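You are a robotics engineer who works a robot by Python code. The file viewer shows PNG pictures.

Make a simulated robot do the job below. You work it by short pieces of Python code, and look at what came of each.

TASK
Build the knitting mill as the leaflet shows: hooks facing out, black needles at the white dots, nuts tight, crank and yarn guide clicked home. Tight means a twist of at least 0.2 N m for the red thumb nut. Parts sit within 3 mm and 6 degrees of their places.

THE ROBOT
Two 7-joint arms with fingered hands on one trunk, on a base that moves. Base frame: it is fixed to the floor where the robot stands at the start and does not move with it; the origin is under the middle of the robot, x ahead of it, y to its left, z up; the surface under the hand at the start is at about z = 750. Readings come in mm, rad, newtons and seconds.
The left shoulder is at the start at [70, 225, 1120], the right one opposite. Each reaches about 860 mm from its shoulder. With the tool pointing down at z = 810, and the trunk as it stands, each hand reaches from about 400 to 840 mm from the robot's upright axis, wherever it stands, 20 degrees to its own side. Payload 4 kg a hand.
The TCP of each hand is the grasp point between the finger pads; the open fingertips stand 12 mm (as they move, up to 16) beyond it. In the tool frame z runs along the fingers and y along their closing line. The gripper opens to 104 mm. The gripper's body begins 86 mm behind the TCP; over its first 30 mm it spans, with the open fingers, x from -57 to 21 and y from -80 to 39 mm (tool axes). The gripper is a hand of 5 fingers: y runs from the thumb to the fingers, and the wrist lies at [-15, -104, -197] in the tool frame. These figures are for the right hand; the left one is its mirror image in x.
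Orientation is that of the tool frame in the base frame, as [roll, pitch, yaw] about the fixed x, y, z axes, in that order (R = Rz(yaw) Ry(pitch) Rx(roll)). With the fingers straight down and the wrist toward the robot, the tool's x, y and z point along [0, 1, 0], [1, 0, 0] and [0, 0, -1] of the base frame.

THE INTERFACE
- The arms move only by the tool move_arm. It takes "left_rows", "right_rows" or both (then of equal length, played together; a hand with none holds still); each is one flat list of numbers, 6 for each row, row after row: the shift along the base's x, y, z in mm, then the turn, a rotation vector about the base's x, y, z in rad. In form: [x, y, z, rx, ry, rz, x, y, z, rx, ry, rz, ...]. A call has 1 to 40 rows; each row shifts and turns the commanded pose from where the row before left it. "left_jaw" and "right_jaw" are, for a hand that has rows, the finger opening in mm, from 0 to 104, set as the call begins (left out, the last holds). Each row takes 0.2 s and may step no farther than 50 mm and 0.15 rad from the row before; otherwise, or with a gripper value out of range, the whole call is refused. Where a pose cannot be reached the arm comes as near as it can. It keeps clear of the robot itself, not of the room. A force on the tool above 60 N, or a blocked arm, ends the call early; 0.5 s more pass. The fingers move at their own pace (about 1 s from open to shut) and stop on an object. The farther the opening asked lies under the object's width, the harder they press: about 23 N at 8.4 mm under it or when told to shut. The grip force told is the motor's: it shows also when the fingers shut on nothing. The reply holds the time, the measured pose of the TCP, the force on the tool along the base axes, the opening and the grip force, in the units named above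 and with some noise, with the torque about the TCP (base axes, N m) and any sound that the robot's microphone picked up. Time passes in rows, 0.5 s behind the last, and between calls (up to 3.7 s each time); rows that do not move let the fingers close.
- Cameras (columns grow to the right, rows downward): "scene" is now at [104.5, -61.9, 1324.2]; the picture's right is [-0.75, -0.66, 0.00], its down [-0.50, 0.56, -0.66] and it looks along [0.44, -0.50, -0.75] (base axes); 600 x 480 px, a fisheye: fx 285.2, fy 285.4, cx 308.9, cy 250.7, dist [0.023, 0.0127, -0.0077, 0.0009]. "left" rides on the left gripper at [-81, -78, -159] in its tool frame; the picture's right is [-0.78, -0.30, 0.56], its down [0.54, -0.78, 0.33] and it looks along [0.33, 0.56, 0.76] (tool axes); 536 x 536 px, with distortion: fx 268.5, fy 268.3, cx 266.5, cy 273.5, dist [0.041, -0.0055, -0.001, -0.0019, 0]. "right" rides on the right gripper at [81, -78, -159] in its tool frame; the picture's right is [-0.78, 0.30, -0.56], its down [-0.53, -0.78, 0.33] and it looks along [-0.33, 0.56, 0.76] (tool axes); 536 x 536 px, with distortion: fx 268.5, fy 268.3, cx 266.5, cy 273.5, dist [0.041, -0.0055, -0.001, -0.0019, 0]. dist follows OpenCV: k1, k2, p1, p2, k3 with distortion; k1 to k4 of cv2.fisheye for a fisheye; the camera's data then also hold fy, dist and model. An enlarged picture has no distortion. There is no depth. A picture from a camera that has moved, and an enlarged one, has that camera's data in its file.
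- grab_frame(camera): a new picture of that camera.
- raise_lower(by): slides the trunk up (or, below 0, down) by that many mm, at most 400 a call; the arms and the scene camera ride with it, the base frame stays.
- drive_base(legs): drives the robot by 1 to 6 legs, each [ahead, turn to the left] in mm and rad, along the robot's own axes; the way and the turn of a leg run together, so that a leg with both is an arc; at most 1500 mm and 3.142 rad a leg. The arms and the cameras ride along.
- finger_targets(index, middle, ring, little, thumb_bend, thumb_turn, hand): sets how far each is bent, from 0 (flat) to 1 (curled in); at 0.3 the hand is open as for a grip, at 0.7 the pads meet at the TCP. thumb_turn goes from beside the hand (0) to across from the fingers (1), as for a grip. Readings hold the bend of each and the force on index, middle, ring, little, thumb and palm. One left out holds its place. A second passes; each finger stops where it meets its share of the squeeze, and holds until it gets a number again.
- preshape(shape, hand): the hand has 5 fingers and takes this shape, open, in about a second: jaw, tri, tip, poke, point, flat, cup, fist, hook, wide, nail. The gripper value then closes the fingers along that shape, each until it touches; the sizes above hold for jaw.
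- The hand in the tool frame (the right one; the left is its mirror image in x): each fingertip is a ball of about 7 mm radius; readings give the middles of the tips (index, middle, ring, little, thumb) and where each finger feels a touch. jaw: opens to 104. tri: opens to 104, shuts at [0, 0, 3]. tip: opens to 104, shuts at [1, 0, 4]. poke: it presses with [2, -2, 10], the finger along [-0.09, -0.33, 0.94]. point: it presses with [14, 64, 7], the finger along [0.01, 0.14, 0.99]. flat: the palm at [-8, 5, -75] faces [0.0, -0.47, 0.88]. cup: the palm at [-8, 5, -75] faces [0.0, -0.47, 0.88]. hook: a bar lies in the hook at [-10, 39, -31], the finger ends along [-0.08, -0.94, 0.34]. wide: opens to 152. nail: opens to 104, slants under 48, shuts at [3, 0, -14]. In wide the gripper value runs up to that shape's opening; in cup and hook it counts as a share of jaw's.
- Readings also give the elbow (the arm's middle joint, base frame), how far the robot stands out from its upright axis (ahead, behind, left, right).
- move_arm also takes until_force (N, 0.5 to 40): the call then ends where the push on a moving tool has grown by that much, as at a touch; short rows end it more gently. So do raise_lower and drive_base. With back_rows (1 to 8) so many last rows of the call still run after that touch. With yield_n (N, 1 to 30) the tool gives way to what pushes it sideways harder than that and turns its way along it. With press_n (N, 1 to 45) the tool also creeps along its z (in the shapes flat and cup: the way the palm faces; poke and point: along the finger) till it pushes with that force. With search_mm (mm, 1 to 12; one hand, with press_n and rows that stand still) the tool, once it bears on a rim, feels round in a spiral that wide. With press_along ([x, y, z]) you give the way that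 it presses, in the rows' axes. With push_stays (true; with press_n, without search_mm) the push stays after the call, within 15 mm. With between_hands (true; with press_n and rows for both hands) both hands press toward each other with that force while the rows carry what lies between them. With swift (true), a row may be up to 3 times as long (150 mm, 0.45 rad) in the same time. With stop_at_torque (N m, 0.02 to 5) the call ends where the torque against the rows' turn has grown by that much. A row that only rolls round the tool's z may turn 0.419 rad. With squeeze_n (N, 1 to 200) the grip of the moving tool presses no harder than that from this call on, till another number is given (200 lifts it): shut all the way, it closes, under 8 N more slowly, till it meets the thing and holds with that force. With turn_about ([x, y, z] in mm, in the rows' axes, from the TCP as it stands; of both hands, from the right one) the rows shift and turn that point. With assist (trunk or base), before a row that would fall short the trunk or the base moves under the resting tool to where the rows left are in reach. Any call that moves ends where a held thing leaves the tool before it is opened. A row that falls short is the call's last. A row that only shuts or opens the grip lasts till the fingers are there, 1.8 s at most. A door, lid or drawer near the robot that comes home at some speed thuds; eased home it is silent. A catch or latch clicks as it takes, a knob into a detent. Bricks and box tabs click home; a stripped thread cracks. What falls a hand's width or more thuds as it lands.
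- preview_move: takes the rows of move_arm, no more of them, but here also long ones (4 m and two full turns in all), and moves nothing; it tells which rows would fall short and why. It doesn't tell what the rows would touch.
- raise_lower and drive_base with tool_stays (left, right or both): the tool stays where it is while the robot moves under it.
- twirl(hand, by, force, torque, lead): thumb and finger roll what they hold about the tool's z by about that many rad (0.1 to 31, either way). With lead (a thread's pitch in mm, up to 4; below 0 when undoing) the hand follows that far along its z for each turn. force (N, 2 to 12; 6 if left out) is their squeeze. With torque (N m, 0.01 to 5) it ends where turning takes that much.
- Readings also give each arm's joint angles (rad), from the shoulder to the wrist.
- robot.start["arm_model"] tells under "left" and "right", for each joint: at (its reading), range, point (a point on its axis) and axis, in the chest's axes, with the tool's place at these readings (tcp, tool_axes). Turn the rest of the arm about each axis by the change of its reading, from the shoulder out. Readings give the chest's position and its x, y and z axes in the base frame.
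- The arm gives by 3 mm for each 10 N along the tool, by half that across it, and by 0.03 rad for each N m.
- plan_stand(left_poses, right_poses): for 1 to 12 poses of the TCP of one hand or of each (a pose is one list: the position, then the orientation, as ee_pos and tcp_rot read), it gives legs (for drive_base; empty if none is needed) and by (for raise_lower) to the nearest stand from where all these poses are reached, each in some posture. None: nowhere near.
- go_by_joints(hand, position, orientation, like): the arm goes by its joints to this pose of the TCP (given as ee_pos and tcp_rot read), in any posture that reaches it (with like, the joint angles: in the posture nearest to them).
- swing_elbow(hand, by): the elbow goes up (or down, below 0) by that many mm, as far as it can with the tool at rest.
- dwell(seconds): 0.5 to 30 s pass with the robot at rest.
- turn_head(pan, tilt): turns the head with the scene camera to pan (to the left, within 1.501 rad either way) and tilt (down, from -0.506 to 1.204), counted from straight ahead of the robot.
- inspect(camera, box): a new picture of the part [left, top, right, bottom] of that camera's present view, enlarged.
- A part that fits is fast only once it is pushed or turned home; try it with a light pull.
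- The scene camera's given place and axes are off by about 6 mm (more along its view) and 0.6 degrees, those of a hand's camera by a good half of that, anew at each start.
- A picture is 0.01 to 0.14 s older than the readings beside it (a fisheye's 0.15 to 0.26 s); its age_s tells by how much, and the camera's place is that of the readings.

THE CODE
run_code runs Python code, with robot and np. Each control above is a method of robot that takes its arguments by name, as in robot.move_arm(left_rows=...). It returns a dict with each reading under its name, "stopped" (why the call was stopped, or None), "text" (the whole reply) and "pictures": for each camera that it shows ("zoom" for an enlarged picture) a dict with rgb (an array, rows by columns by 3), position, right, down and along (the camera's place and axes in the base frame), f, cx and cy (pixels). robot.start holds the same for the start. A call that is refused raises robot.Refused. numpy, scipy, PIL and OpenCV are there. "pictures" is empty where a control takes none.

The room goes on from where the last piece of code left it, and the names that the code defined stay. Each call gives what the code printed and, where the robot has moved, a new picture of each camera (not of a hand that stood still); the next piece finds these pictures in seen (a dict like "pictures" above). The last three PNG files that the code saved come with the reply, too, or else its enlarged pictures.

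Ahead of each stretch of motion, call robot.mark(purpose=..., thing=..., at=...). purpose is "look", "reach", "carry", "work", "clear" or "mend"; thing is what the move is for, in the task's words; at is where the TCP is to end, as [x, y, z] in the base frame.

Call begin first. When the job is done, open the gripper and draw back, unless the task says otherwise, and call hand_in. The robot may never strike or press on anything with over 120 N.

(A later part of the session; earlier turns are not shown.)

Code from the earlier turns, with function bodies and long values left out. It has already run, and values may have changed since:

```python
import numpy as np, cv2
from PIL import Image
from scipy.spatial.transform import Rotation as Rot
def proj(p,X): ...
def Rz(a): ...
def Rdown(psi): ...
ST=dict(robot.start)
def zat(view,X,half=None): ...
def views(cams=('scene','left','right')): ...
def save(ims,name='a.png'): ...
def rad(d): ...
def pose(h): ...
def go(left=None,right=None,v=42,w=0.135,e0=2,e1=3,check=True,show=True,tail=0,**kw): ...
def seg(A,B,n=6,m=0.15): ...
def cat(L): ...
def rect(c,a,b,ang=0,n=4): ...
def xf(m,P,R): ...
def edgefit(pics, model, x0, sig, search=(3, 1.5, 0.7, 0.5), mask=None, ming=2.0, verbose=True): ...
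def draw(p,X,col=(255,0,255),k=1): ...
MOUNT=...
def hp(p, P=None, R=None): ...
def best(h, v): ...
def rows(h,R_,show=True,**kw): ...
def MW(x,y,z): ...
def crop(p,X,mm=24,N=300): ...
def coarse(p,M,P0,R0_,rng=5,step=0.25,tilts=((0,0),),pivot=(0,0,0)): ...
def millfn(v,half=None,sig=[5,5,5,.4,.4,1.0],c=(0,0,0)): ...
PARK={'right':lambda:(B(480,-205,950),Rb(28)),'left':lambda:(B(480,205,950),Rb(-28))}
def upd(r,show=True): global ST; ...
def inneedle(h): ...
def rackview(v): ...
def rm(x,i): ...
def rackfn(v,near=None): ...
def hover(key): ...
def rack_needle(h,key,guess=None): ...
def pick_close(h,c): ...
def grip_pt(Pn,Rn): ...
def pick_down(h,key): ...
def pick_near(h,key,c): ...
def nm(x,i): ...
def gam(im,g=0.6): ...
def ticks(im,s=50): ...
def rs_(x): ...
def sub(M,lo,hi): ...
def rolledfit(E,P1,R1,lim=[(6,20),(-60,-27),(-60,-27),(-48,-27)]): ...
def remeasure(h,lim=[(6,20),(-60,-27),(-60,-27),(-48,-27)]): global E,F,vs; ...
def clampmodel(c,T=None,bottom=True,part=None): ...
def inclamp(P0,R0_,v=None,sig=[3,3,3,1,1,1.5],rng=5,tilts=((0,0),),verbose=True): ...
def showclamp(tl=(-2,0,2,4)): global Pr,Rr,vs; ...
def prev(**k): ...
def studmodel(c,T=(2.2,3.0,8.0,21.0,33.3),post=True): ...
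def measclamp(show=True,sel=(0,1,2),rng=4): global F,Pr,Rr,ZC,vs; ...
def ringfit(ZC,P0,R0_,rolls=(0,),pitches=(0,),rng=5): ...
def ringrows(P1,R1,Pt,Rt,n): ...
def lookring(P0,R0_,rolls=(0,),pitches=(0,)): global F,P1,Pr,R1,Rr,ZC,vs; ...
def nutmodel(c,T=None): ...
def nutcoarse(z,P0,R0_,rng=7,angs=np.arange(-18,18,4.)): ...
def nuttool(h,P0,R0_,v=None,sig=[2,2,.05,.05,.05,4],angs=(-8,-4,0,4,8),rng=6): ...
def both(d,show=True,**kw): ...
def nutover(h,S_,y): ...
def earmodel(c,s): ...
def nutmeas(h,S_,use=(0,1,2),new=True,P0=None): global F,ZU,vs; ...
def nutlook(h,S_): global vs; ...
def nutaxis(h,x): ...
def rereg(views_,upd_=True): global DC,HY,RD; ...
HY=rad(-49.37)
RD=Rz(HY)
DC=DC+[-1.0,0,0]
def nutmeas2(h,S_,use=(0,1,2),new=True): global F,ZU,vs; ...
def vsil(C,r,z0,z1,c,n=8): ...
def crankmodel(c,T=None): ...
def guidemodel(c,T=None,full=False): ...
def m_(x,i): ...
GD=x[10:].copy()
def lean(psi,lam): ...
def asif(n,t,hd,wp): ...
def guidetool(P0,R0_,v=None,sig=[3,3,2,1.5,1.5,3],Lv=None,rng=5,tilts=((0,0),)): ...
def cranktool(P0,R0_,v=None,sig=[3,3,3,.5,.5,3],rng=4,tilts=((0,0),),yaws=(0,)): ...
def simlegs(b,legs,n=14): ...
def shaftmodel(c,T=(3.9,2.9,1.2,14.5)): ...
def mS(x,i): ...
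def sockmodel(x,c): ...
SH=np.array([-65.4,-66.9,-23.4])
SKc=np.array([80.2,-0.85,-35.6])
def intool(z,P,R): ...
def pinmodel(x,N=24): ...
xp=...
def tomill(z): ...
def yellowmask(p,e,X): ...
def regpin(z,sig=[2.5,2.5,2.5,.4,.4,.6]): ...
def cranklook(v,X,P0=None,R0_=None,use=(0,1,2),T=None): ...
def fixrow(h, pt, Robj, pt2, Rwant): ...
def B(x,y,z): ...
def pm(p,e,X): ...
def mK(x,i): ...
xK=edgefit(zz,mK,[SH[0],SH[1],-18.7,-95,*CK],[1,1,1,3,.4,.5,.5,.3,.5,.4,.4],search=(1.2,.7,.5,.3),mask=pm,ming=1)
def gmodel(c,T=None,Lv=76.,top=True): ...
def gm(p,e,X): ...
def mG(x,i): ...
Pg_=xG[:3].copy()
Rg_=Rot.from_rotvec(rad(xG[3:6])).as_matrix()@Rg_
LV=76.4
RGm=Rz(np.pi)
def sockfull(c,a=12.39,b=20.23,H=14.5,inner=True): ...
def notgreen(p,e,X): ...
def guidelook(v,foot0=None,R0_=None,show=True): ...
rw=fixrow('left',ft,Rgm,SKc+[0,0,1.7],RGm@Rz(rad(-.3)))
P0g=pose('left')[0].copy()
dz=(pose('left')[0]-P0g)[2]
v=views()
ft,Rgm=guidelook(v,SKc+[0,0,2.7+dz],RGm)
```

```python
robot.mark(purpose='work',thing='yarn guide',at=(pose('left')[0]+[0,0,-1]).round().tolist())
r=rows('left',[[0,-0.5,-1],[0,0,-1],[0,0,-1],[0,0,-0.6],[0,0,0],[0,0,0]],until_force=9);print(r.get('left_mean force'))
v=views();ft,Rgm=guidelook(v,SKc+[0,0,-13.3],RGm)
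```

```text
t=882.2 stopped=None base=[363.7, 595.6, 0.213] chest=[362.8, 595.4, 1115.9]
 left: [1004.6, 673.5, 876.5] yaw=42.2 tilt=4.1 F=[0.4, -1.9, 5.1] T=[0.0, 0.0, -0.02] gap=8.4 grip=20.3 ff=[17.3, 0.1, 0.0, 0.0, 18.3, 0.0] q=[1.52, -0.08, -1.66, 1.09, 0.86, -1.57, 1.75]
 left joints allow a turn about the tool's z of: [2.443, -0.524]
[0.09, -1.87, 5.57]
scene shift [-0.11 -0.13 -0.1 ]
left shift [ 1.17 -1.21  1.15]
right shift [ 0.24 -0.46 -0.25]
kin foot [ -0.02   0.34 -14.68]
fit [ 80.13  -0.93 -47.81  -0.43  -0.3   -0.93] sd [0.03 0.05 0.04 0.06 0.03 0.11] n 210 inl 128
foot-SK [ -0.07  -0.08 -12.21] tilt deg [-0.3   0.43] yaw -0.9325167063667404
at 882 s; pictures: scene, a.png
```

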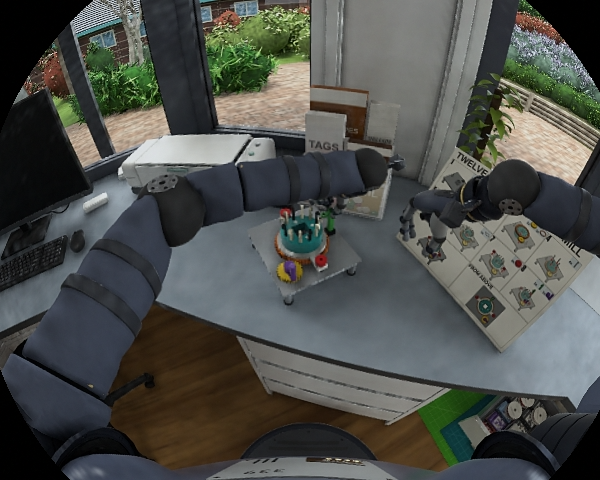

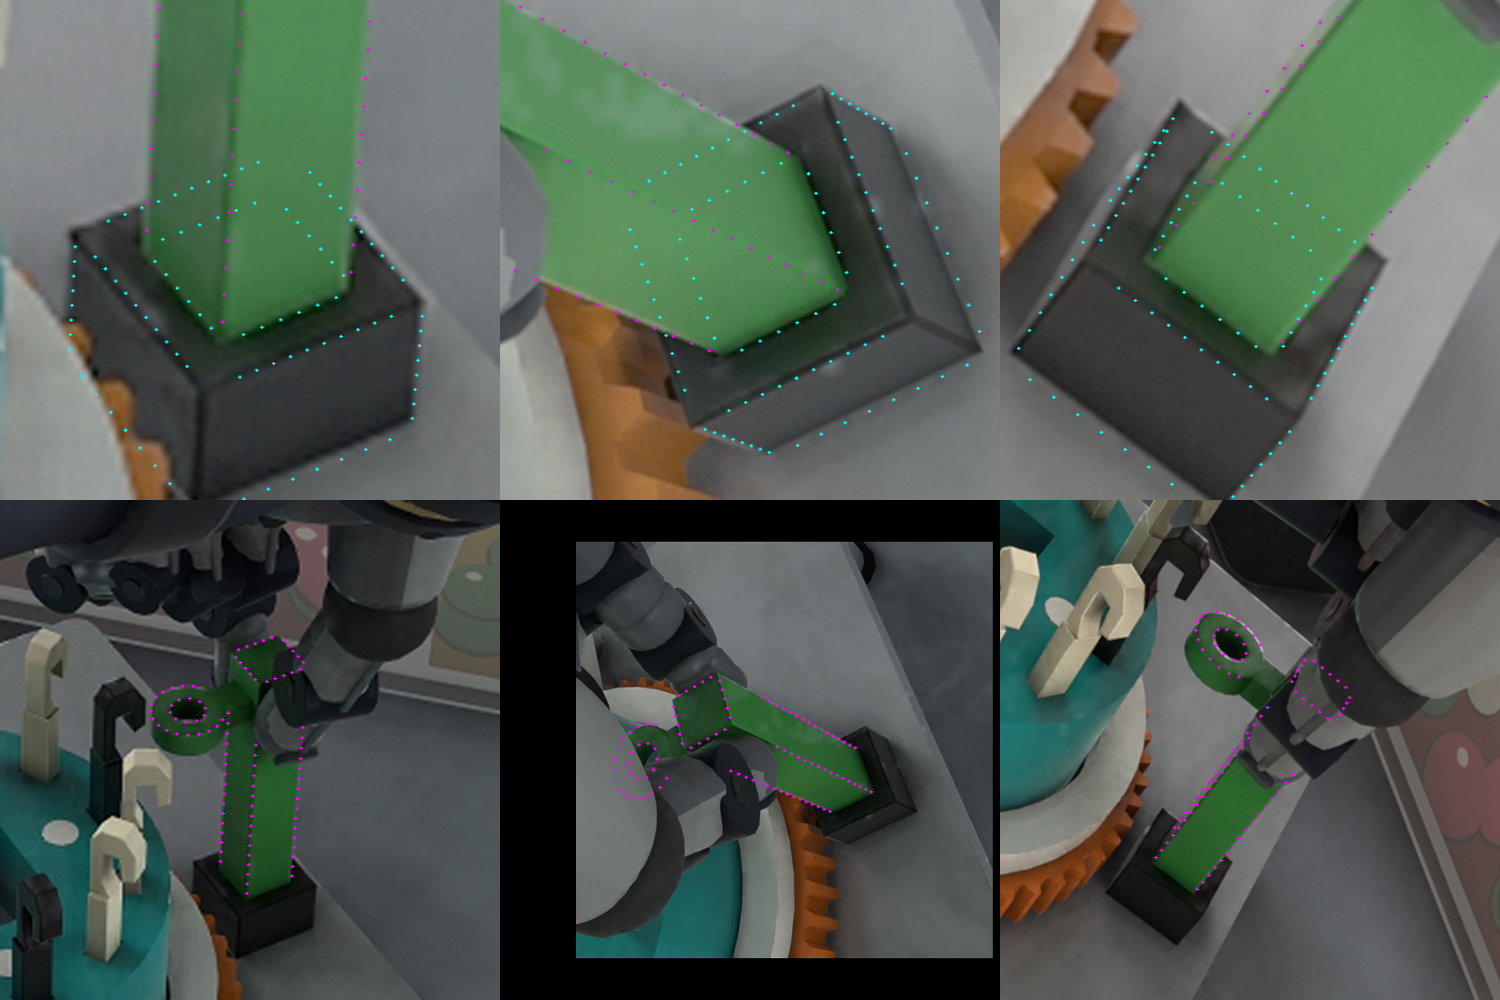

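```python
def guidelook2(v,foot0,use=(0,1,2)):
    Xm=MW(SKc[0],SKc[1],SKc[2]+28)
    Z=[tomill(zat(v[0],Xm,40)),tomill(zat(v[1],MW(SKc[0],SKc[1],SKc[2]+30),62)),tomill(zat(v[2],Xm,50))];Z=[Z[i] for i in use]
    def vis(q,M):
        uv=proj(q,M[0]+SKc);return ~gm(q,uv,None)
    for q in Z:
        M=sockfull(q['position']-SKc,inner=False);P1,R1,s=coarse(q,M,SKc,np.eye(3),4,.15)
        x=edgefit([q],lambda x,i:(M[0]+x,M[1]),P1,[1,1,1],search=(.8,.5,.3),mask=notgreen,ming=.8,verbose=False)
        q['position']=q['position']-(x-SKc);print(q['cam'],'shift',x-SKc)
    Rk=RGm;f0=foot0
    def m(x,i):
        R=Rot.from_rotvec(rad(x[3:6])).as_matrix()@Rk;top=x[:3]+R[:,2]*LV
        X,T=xf(gmodel(Rk.T@(Z[i]['position']-f0),GD,LV),top,R);k=xf(gmodel(Rk.T@(Z[i]['position']-f0),GD,LV),f0+Rk[:,2]*LV,Rk)[0][:,2]>SKc[2]+.3
        return X[k],T[k]
    x=edgefit(Z,m,[*f0,0,0,0],[3,3,3,2,2,3],search=(2,1.2,.7,.4,.3),mask=gm,ming=1)
    R=Rot.from_rotvec(rad(x[3:6])).as_matrix()@Rk
    print('foot-SK',x[:3]-SKc,'top above socket',(x[:3]+R[:,2]*LV-SKc),'tilt deg',np.degrees(R[:2,2]),'yaw',np.degrees(np.arctan2(-R[1,0],-R[0,0])))
    A=[];B_=[]
    for i,q in enumerate(Z):
        c1=crop(q,SKc+[0,0,2],20,500);c1['rgb']=np.clip((c1['rgb']/255.)**.6*255,0,255).astype(np.uint8);c1['rgb']=draw(c1,sockfull(q['position']-SKc)[0]+SKc,(0,255,255));A.append(draw(c1,m(x,i)[0]))
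        B_.append(draw(crop(q,SKc+[-10,0,56],22,500),m(x,i)[0]))
    Image.fromarray(np.vstack([np.hstack(A),np.hstack(B_)])).save('a.png')
    return x[:3],R
ft,Rgm=guidelook2(v,SKc+[0,0,-13.3])
for x in (v[0],v[2]):
    f=millfn(x);print(RD.T@(f.Pd-DC),np.degrees(np.arctan2(f.Rd[1,0],f.Rd[0,0])))
```

```text
scene shift [-0.6  -0.95 -0.62]
left shift [ 1.23 -1.26  1.34]
right shift [ 1.06 -1.05  0.4 ]
fit [ 80.19  -1.7  -47.12  -0.67  -0.07  -0.26] sd [0.04 0.06 0.04 0.07 0.04 0.12] n 210 inl 107
foot-SK [ -0.01  -0.85 -11.52] top above socket [-0.1   0.04 64.87] tilt deg [-0.07  0.67] yaw -0.26198708583379315
[-0.65 -2.13  1.31] -49.297078462329985
[ 0.97  0.75 -1.18] -49.261598816726405
at 882 s; pictures: a.png
```

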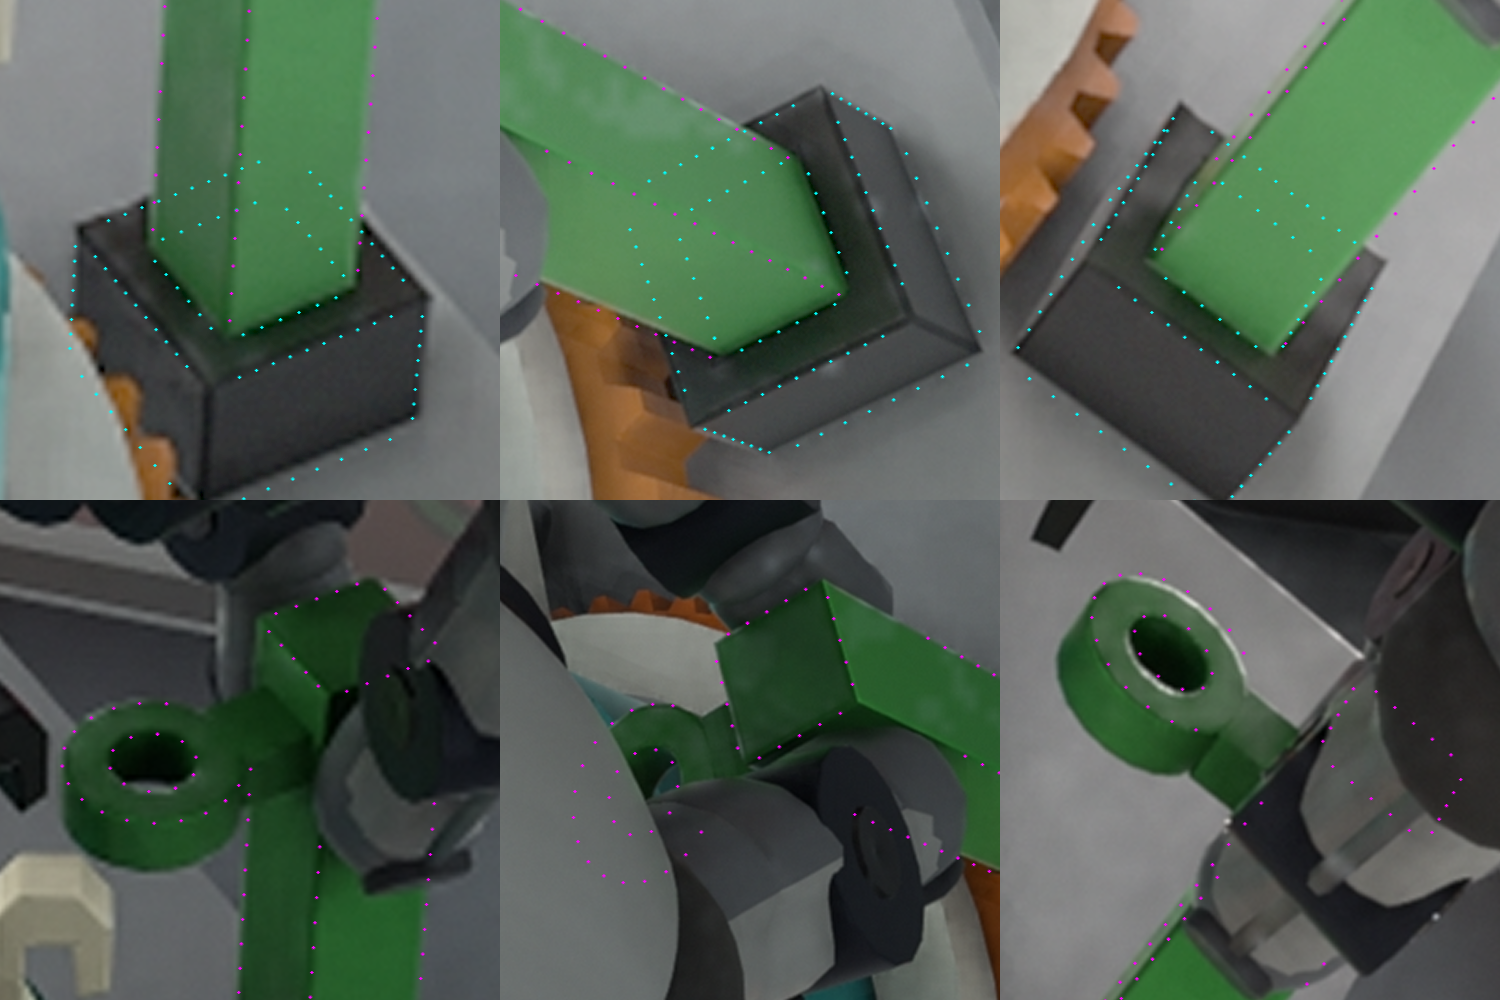

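```python
r=rows('left',[[0,-0.5,2],[0,0,2],[0,0,1.6],[0,0,0],[0,0,0],[0,0,0]]);print(r.get('left_mean force'))
f=r['left_mean force'][2]
if f>-2.0:
    r=rows('left',[[0,0,min(1.8,(f+3.0)*0.6)],[0,0,0],[0,0,0],[0,0,0]]);print(r.get('left_mean force'))
v=views();ft,Rgm=guidelook(v,SKc+[0,0,-12.5],RGm)
```

```text
t=883.5 stopped=None base=[363.6, 595.6, 0.213] chest=[361.8, 594.9, 1114.7]
 left: [1004.7, 673.2, 877.4] yaw=42.2 tilt=3.8 F=[-1.2, -1.2, -3.4] T=[0.0, -0.03, 0.01] gap=8.3 grip=19.7 ff=[15.8, 0.0, 0.0, 0.0, 17.1, 0.0] q=[1.52, -0.08, -1.66, 1.09, 0.86, -1.57, 1.74]
 left joints allow a turn about the tool's z of: [2.269, -0.524]
[-0.74, -0.65, -3.24]
scene shift [-0.24  0.37  0.2 ]
left shift [ 2.62 -0.7  -0.04]
right shift [ 0.19 -0.46 -0.26]
kin foot [  0.92   0.27 -14.5 ]
fit [ 80.35  -1.02 -47.82   0.26  -0.35  -1.39] sd [0.03 0.05 0.04 0.06 0.04 0.11] n 216 inl 130
foot-SK [  0.15  -0.17 -12.22] tilt deg [-0.36 -0.25] yaw -1.3877538952254758
at 884 s; pictures: scene, a.png
```

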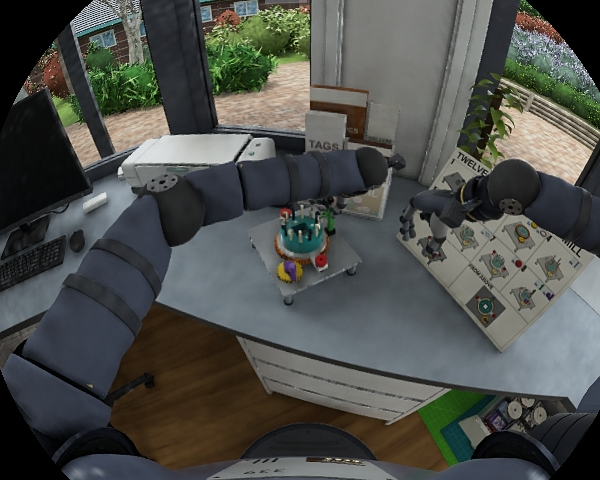

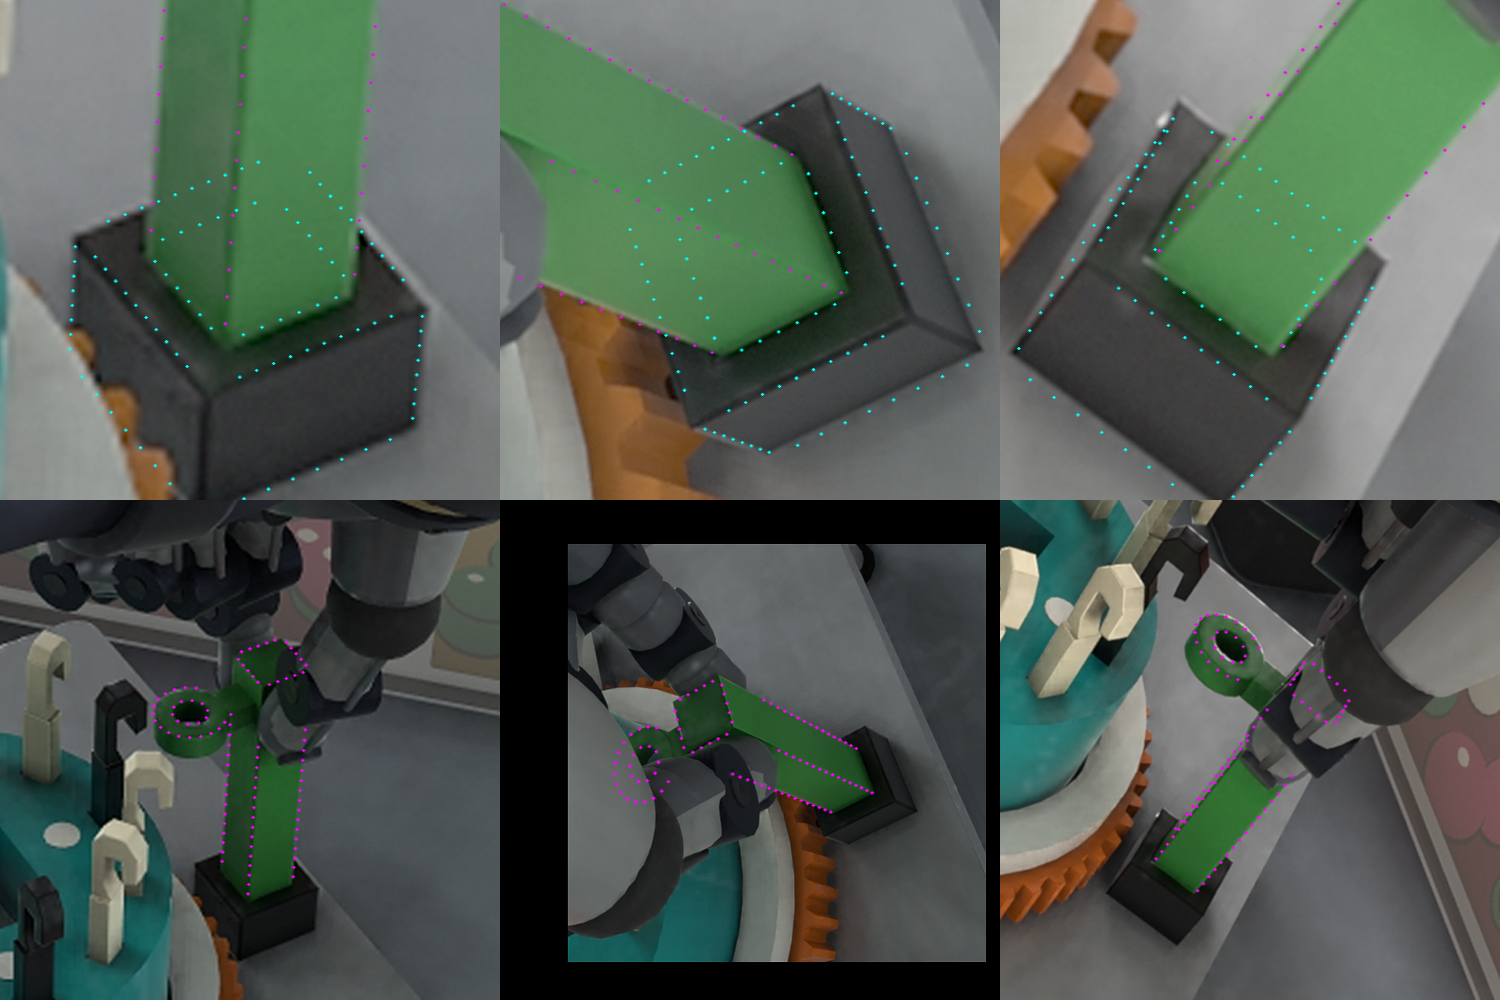

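```python
Pp,Rp=PARK['left']()
robot.mark(purpose='clear',thing='yarn guide',at=Pp.round().tolist())
r=rows('left',[[0,0,-1.2],[0,0,0],[0,0,0]],jaw=23)
print(r['left_fingertips'],r.get('left_touch'))
if max(r['left_finger forces'])<1 and r['left_finger_gap']>19:
    P,R=pose('left')
    r=go(left=[(P+[0,0,75],None,30),(Pp,Rp)])
    v=views();F=[millfn(x) for x in v]
    for f in F: print(f.Pd-DC,np.degrees(np.arctan2(f.Rd[1,0],f.Rd[0,0])))
    zb=[f(zat(x,MW(0,0,-15),h)) for f,x,h in zip(F,v,(60,110,115))]
    save([z['rgb'] for z in zb],'a.png')
```

```text
t=884.6 stopped=None base=[363.7, 595.6, 0.213] chest=[361.4, 594.9, 1114.8]
 left: [1005.0, 673.1, 877.4] yaw=42.2 tilt=3.9 F=[-0.1, -0.4, 0.9] T=[0.05, 0.05, 0.05] gap=21.9 grip=0.0 ff=[0.0, 0.0, 0.1, 0.1, 0.0, 0.1] q=[1.52, -0.08, -1.66, 1.09, 0.86, -1.57, 1.74]
 left joints allow a turn about the tool's z of: [2.269, -0.524]
[[0.8, 17.9, 4.1], [7.2, -2.9, -54.5], [24.8, -6.5, -60.3], [36.8, -7.5, -67.1], [0.0, -19.1, 3.4]] None
t=887.5 stopped=None base=[363.7, 595.6, 0.213] chest=[363.4, 595.7, 1113.8]
 left: [789.8, 894.6, 949.3] yaw=-16.2 tilt=0.1 F=[-0.3, 0.5, -0.3] T=[0.05, 0.01, -0.02] gap=23.3 grip=0.0 ff=[0.0, 0.0, 0.0, 0.0, 0.0, 0.0] q=[1.61, 1.17, -1.5, 2.19, 1.3, -1.1, 0.6]
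 left joints allow a turn about the tool's z of: [3.491, -2.618]
[-1.43 -0.9   0.76] -49.29493612999913
[-0.81 -0.51 -1.14] -49.734057035845396
[ 0.46 -2.66 -1.91] -49.33919833749231
at 887 s; pictures: scene, left, a.png
```

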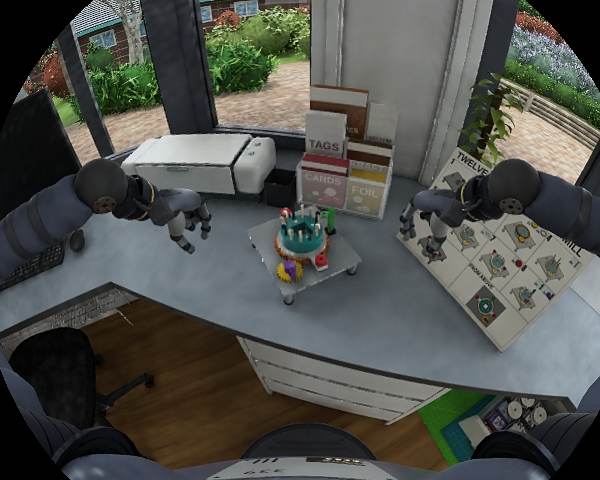

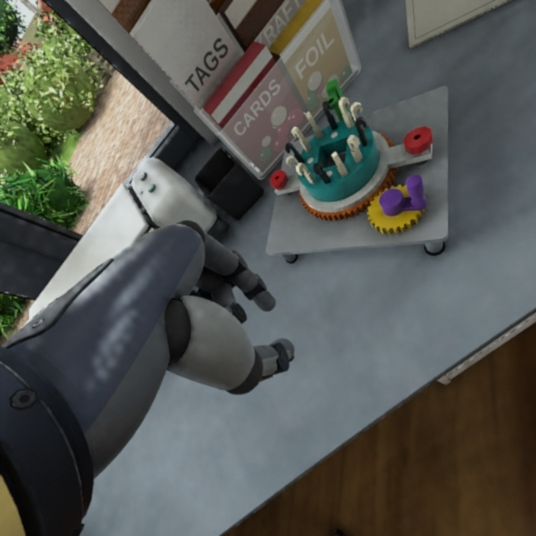

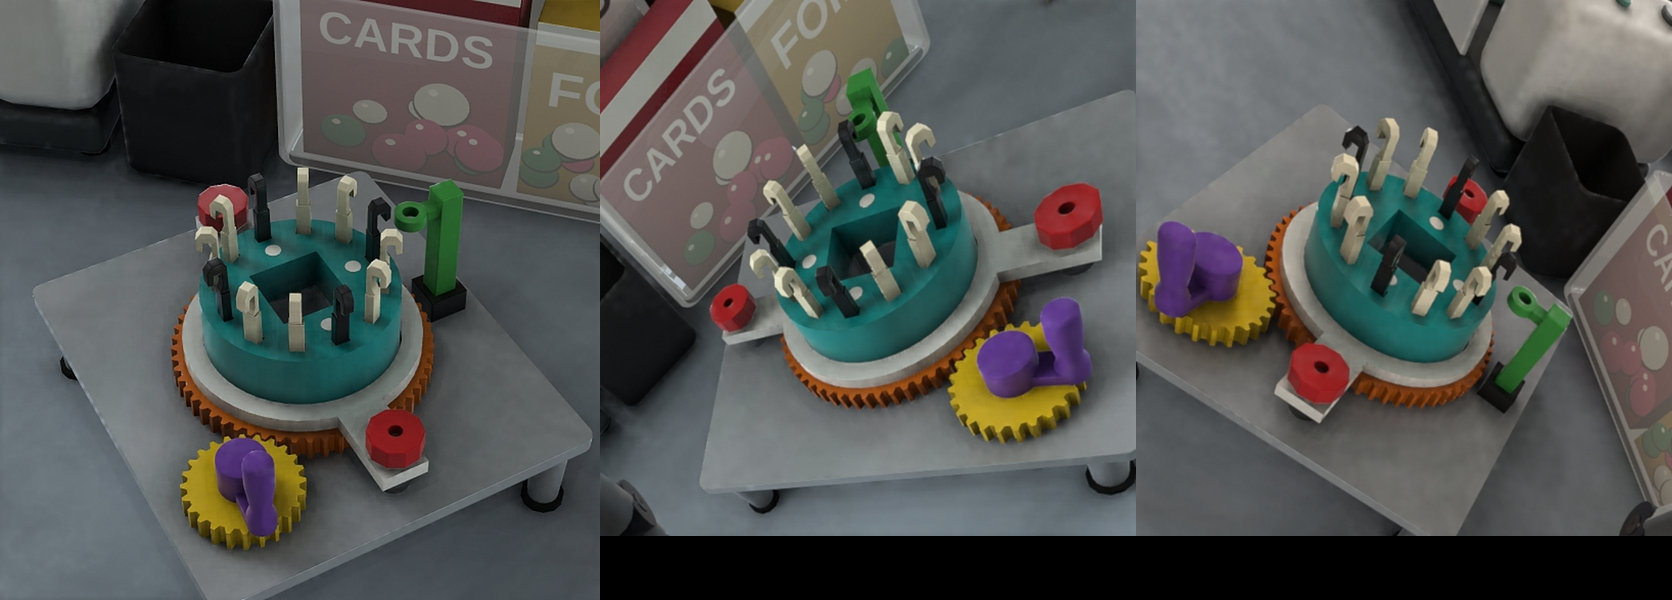

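```python
Xm=MW(SKc[0],SKc[1],SKc[2]+28)
Z=[F[0](zat(v[0],Xm,40)),F[1](zat(v[1],Xm+[0,0,20],45)),F[2](zat(v[2],Xm,48))]
f0=SKc+[0,0,-12.5]
def m(x,i):
    R=Rot.from_rotvec(rad(x[3:6])).as_matrix()@RGm;top=x[:3]+R[:,2]*LV
    M=gmodel(RGm.T@(Z[i]['position']-f0),GD,LV);X,T=xf(M,top,R);k=xf(M,f0+[0,0,LV],RGm)[0][:,2]>(SKc[2]+1 if i!=1 else 2)
    return X[k],T[k]
x=edgefit(Z,m,[*f0,0,0,0],[3,3,3,2,2,3],search=(1.5,1,.7,.4,.3),mask=gm,ming=1)
R=Rot.from_rotvec(rad(x[3:6])).as_matrix()@RGm;print('top',x[:3]+R[:,2]*LV,'tilt',np.degrees(R[:2,2]),'yaw',np.degrees(np.arctan2(-R[1,0],-R[0,0])))
Zs=[Z[0],Z[2]];hidden=lambda q,M:~gm(q,proj(q,M),None)
def mk(y,i):
    M=sockfull(Zs[i]['position']-SKc,b=y[3],H=y[4],inner=False);k=hidden(Zs[i],M[0]+SKc);X,T=xf(M,y[:3],Rz(rad(y[5])));return X[k],T[k]
y=edgefit(Zs,mk,[*SKc,20.2,14.5,0],[1,1,1,.2,.5,1],search=(1.2,.8,.5,.3),mask=notgreen,ming=.8)
ims=[draw(crop(q,SKc+[-4,0,28],50,600),m(x,i)[0]) for i,q in enumerate(Z)]
for j,i in enumerate((0,2)):
    c1=crop(Z[i],SKc+[-4,0,28],50,600);c1['rgb']=ims[i];ims[i]=draw(c1,mk(y,j)[0],(0,255,255))
save(ims,'a.png')
zz=[f(zat(x_,MW(SH[0],SH[1]-8,-18),45 if x_[0]!='s' else 40)) for f,x_ in zip(F,v)]
xK=edgefit(zz,mK,xK,[1,1,1,3,.4,.5,.5,.3,.5,.4,.4],search=(1.2,.7,.5,.3),mask=pm,ming=1)
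xp2=edgefit(zz,lambda x,i:pinmodel(x),xp,[1,1,1,2,.1,.1,.1,.1],search=(1,.6,.4,.3),ming=1,mask=yellowmask)
```

```text
fit [ 80.27  -0.55 -48.61  -0.37   0.05  -0.23] sd [0.05 0.1  0.04 0.09 0.05 0.1 ] n 223 inl 147
top [80.34 -0.06 27.79] tilt [0.05 0.37] yaw -0.23214721856985548
fit [ 80.35   0.18 -36.89  20.75  13.55  -0.07] sd [0.02 0.06 0.06 0.03 0.06 0.13] n 122 inl 77
fit [-65.4  -66.8  -18.91 -96.2   11.9   18.34  24.82   6.89  27.47   6.62   8.56] sd [0.02 0.02 0.03 0.06 0.01 0.07 0.03 0.01 0.05 0.04 0.1 ] n 261 inl 173
fit [-65.26 -66.34 -37.49   5.07  28.93  25.91   0.97   2.23] sd [0.01 0.02 0.02 0.02 0.02 0.09 0.02 0.04] n 291 inl 245
at 887 s; pictures: a.png
```

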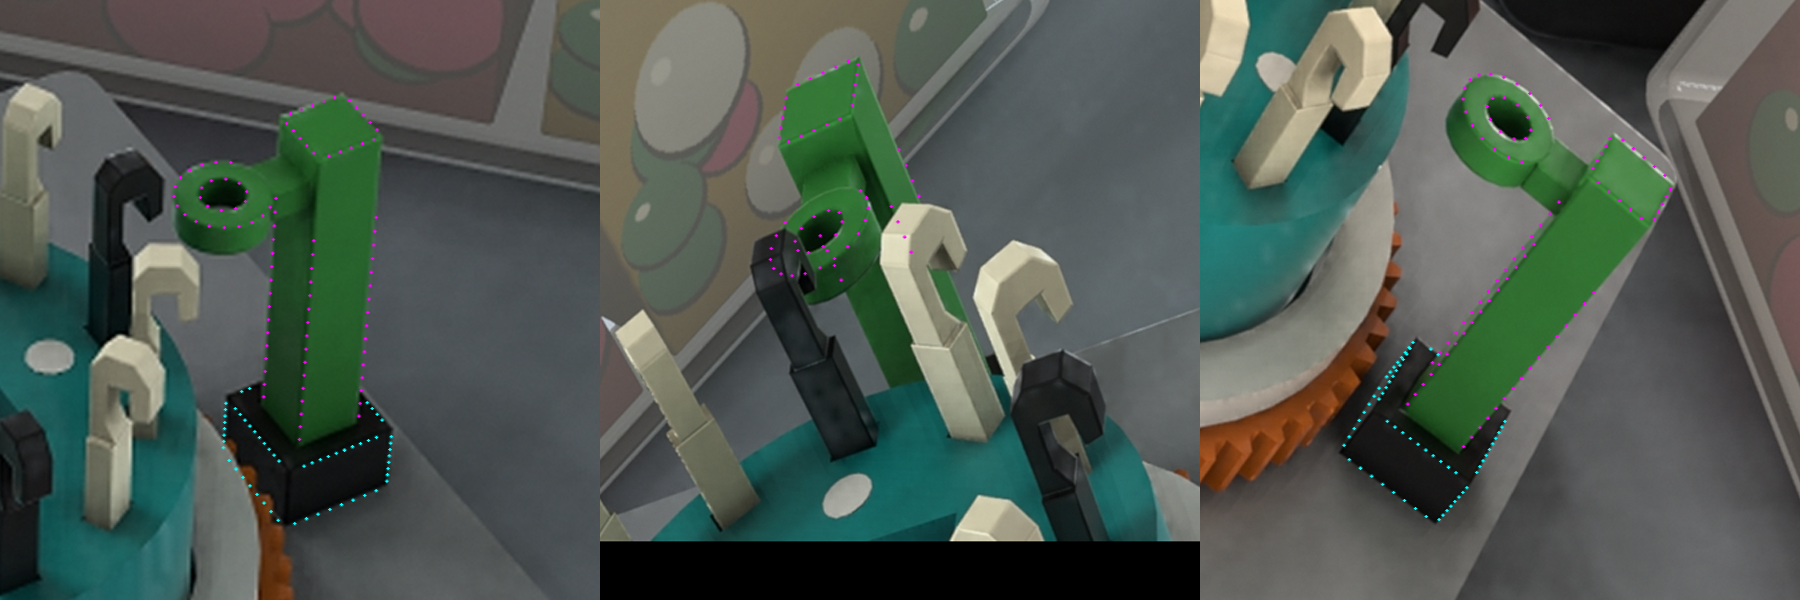

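```python
def onzz(p,u,v_,z):
    d=p['right']*(u-p['cx'])/p['f']+p['down']*(v_-p['cy'])/p['f']+p['along'];return p['position']+d*(z-p['position'][2])/d[2]
for i,u,w_ in((0,542,495),(1,157,497),(1,510,475)): print(onzz(zb[i],u,w_,-103))
DC=np.mean([f.Pd for f in F],0)*np.array([1,1,0])+[0,0,855.4];print(DC)
def align(a,b):
    a=a/np.linalg.norm(a);b=b/np.linalg.norm(b);c=np.cross(a,b);return Rot.from_rotvec(c/np.linalg.norm(c)*np.arctan2(np.linalg.norm(c),a@b)).as_matrix()
def holdpose(Q,u=(0.05,-0.12,-0.99),psi=0):
    R=Rdown(HY+rad(psi));R=align(R@np.array([0.09,-0.33,0.94]),RD@np.array(u,float))@R
    return MW(*Q)-R@np.array([-2,-2,10.]),R
PL,RL=holdpose((-88,8,-50.3));print(PL,RL)
RR=lean(HY+np.pi+rad(-8),rad(6));PR=MW(SH[0],SH[1],-19.0)-RR@np.array([-0.3,0.3,-4.0]);print(PR,RR)
wl=[(PL+RD@np.array([-25,10,70.]),RL,30),(PL+[0,0,6],RL)]
wr=[(PR+[0,-60,115],Rdown(HY+2.35),40),(PR+[0,0,55],RR,20),(PR,RR)]
prev(left=wl);prev(right=wr);prev(left=wl,right=wr)
```

```text
[  84.92 -100.5  -103.  ]
[ -88.59  104.37 -103.  ]
[ -89.37 -100.31 -103.  ]
[951.61 734.04 855.4 ]
[902.21 810.14 814.47] [[ 0.75  0.66  0.1 ]
 [ 0.63 -0.65 -0.41]
 [-0.21  0.37 -0.91]]
[858.51 739.92 832.39] [[-0.84 -0.54  0.09]
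 [-0.54  0.84  0.06]
 [-0.1   0.   -0.99]]
every row is in reach
every row is in reach
every row is in reach
at 887 s; pictures: scene
```

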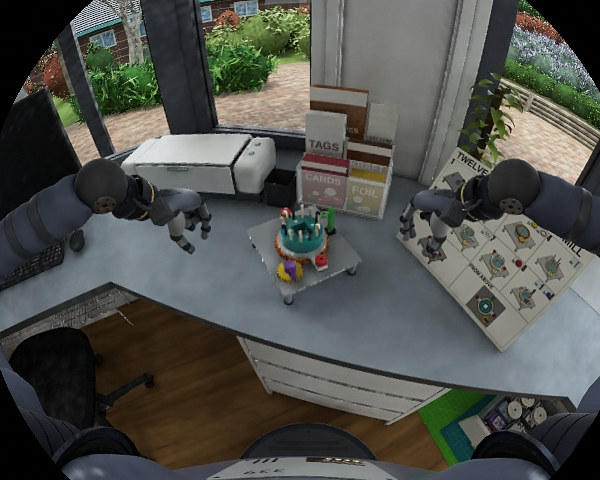

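```python
PL,RL=holdpose((-86.5,9,-50.3))
RR=lean(HY+np.pi+rad(-10),rad(6));PR=MW(SH[0],SH[1],-19.0)-RR@np.array([-0.3,0.3,-4.0])
robot.mark(purpose='mend',thing='crank',at=PR.round().tolist())
r=upd(robot.preshape(shape='poke',hand='left'),False);print(r['left_fingertips'],r['left_shape'])
wl=[(PL+RD@np.array([-25,10,70.]),RL,30),(PL+[0,0,10],RL)]
wr=[(PR+[0,-60,115],Rdown(HY+2.35),40),(PR+[0,0,60],RR,20),(PR+[0,0,32],RR)]
r=go(left=wl,right=wr,e1=4,right_jaw=35)
v=views()
save([zat(v[0],MW(-80,-25,0),60)['rgb'],zat(v[1],MW(-80,-25,-15),110)['rgb'],zat(v[2],MW(-70,-55,-15),90)['rgb']],'a.png')
```

```text
[[-1.9, 4.3, 4.5], [8.8, -2.5, -44.3], [24.9, -7.1, -52.2], [38.7, -8.8, -55.5], [-12.1, -0.3, -38.7]] poke
t=892.4 stopped=None base=[363.7, 595.6, 0.213] chest=[363.8, 596.2, 1116.2]
 left: [903.1, 809.3, 826.9] yaw=-44.6 tilt=24.7 F=[-0.6, -0.6, -0.7] T=[-0.01, 0.0, -0.03] gap=0.0 grip=0.1 ff=[0.0, 0.1, 0.0, 0.0, 0.0, 0.0] q=[1.12, 0.82, -1.37, 1.55, 2.06, -0.59, -0.71]
 right: [860.1, 740.5, 862.9] yaw=120.7 tilt=5.9 F=[0.1, -0.1, 0.9] T=[0.02, -0.01, -0.02] gap=33.0 grip=0.0 ff=[0.1, 0.1, 0.1, 0.0, 0.0, 0.0] q=[1.48, 0.37, -1.61, 1.46, 1.95, -1.01, -0.99]
 left joints allow a turn about the tool's z of: [2.443, -0.175] | right joints allow a turn about the tool's z of: [3.491, -2.269]
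at 892 s; pictures: scene, right, left, a.png
```

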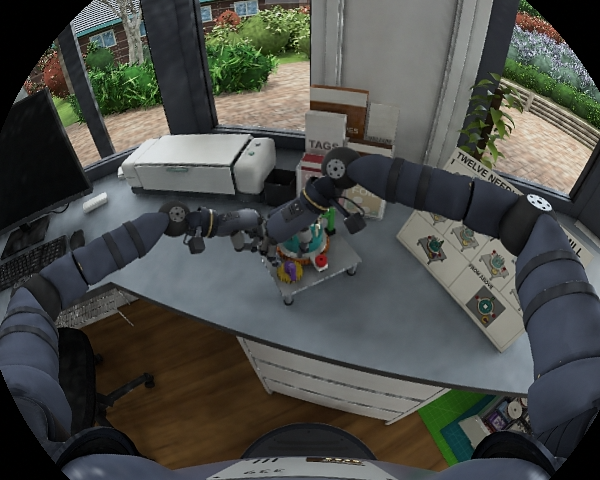

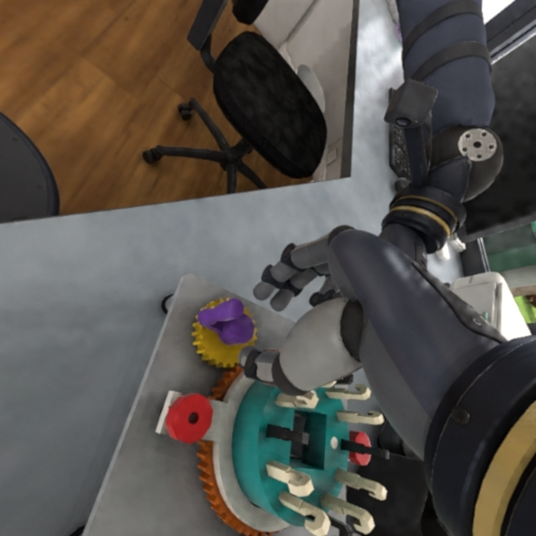

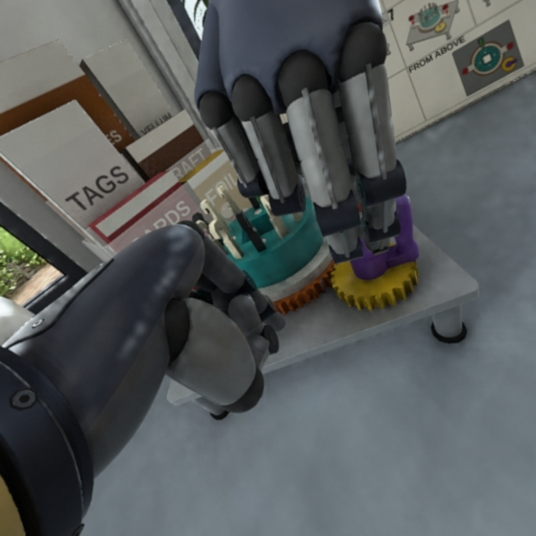

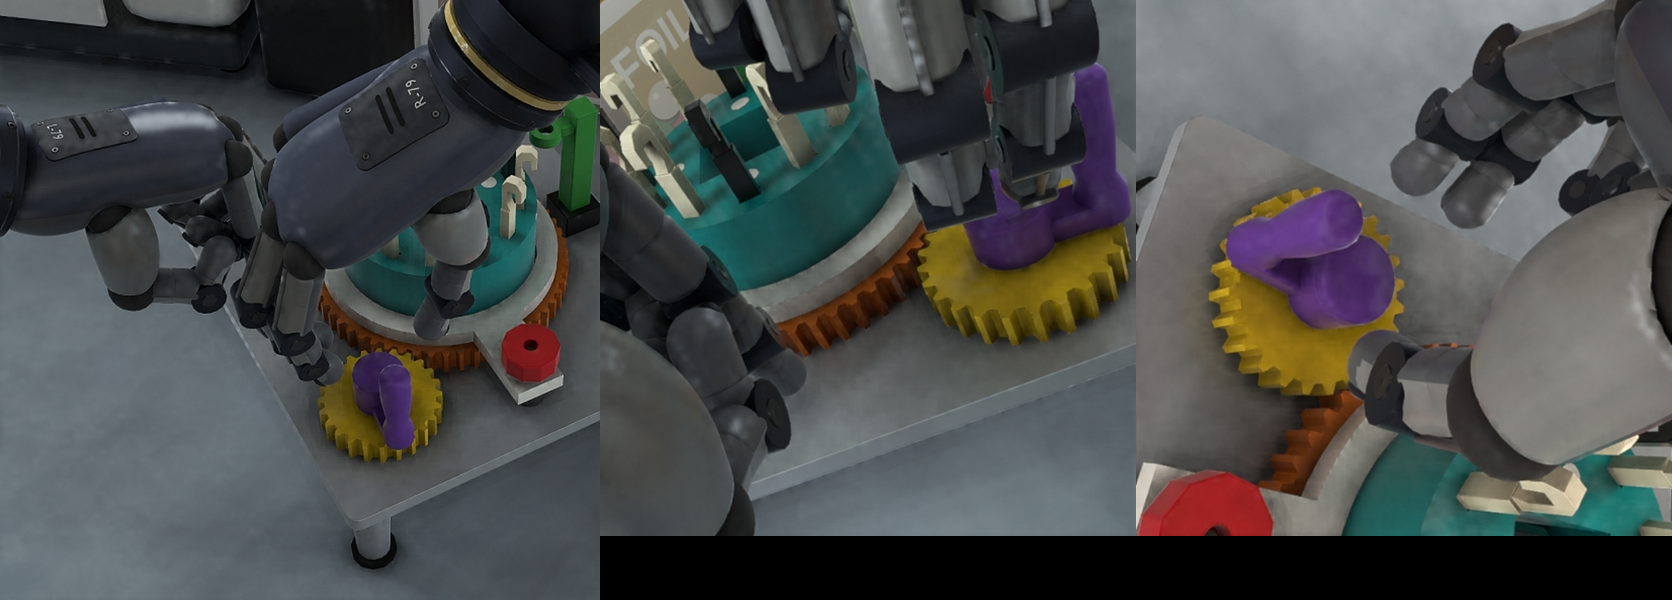

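```python
P,R=best('left',v[1]);T=np.array(ST['left_fingertips']).reshape(-1,3);print('left tips mill',((P+T@R.T)-DC)@RD)
zl_,im=regpin(zat(v[1],MW(SH[0],SH[1],-35),55));zr_,im2=regpin(zat(v[2],MW(SH[0],SH[1],-30),65))
def toolin(z,h):
    m_,M_=MOUNT[h];zc=np.stack([z['right'],z['down'],z['along']],1);return zc
# TCP in the mill frame, from the registered hand cameras
for z,h in((zl_,'left'),(zr_,'right')):
    q=hp(zat(v[1] if h=='left' else v[2],MW(SH[0],SH[1],-35),55 if h=='left' else 65) if h=='left' else zat(v[2],MW(SH[0],SH[1],-30),65))
    Rm=np.stack([z['right'],z['down'],z['along']],1)@np.stack([q['right'],q['down'],q['along']],1).T;Pm=z['position']-Rm@q['position']
    T=np.array(ST[h+'_fingertips']).reshape(-1,3);print(h,'TCP',Pm,'kin',RD.T@(pose(h)[0]-DC));print(Pm+T@Rm.T)
print('want',RD.T@(PR-DC))
save([im,im2],'a.png')
```

```text
left tips mill [[ -87.08    9.45  -30.85]
 [-110.45   28.77   10.22]
 [-116.54   46.73   12.51]
 [-120.82   60.47   14.67]
 [-107.43   13.75    8.8 ]]
left shift [-1.55  2.2  -0.49] [0.01 0.01 0.11]
right shift [ 0.85  1.65 -0.96] [ 0.02 -0.1  -0.05]
Traceback (most recent call last):
  File "code248", line 9, in <module>
    T=np.array(ST[h+'_fingertips']).reshape(-1,3);print(h,'TCP',Pm,'kin',RD.T@(pose(h)[0]-DC));print(Pm+T@Rm.T)
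                                                                               ~~~~^^^
  File "code22", line 4, in pose
    def pose(h): return np.array(ST[h+'_ee_pos'],float),Rm(ST[h+'_tcp_rot'])
                                                        ~~^^^^^^^^^^^^^^^^^^
TypeError: 'numpy.ndarray' object is not callable
at 892 s; pictures: 1974_zoom.png, 1975_zoom.png, 1976_zoom.png
```

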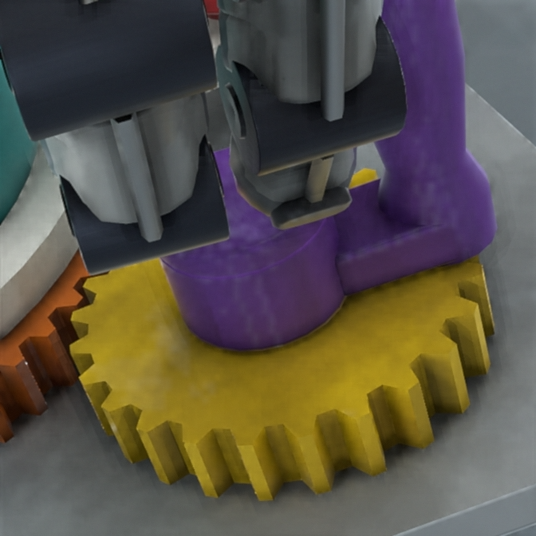

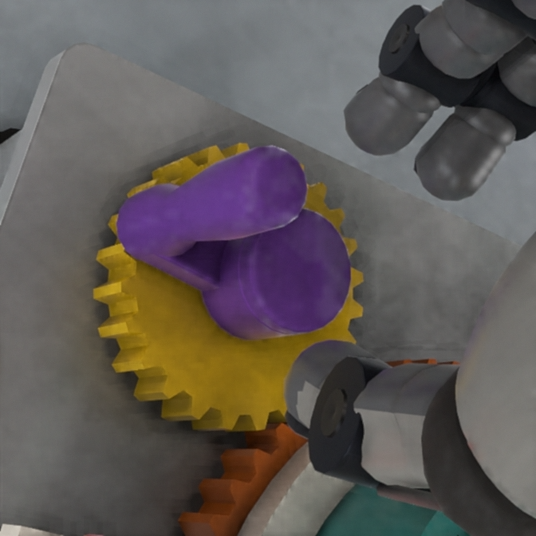

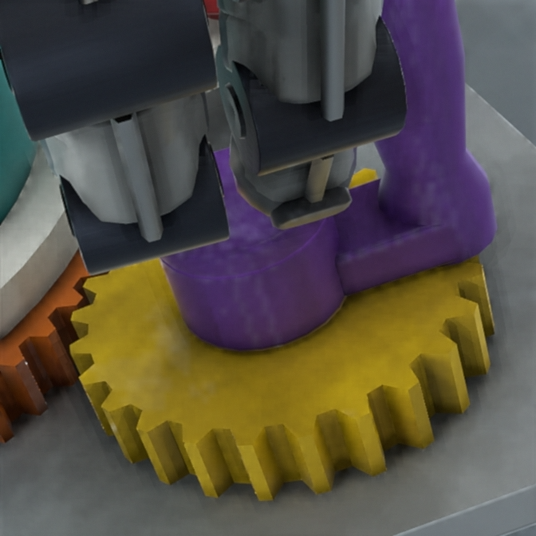

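```python
Rm=lambda a: Rot.from_euler('xyz',np.array(a,float)).as_matrix()
print(pose('right')[1]-RR)
def handinmill(view,h,half):
    z0=zat(view,MW(SH[0],SH[1],-32),half);z,im=regpin(z0);q=hp(z0)
    Q=np.stack([z['right'],z['down'],z['along']],1)@np.stack([q['right'],q['down'],q['along']],1).T;Pm=z['position']-Q@q['position']
    T=np.array(ST[h+'_fingertips']).reshape(-1,3);print(h,'TCP',Pm,'kin',RD.T@(pose(h)[0]-DC));print(Pm+T@Q.T);return Pm,Q,im
PmL,QL,im=handinmill(v[1],'left',55);PmR,QR,im2=handinmill(v[2],'right',65)
print('want',RD.T@(PR-DC))
save([im,im2],'a.png')
```

```text
[[ 0. -0.  0.]
 [-0. -0. -0.]
 [ 0. -0. -0.]]
left shift [-1.51  2.18 -0.55] [ 0.01 -0.    0.1 ]
left TCP [-88.6   10.03 -29.11] kin [-88.7   12.19 -28.5 ]
[[ -86.27    7.4   -30.91]
 [-109.62   26.74   10.17]
 [-115.71   44.69   12.46]
 [-119.98   58.44   14.62]
 [-106.6    11.72    8.75]]
right shift [ 0.89  1.56 -0.8 ] [ 0.04 -0.14 -0.07]
right TCP [-64.91 -66.52   8.97] kin [-64.49 -65.24   7.5 ]
[[-89.48 -71.1    4.25]
 [-87.33 -53.68   5.85]
 [-55.13 -49.09  66.09]
 [-52.59 -39.29  74.57]
 [-39.9  -70.36   5.6 ]]
want [-65.08 -66.83 -23.01]
at 892 s; pictures: a.png
```

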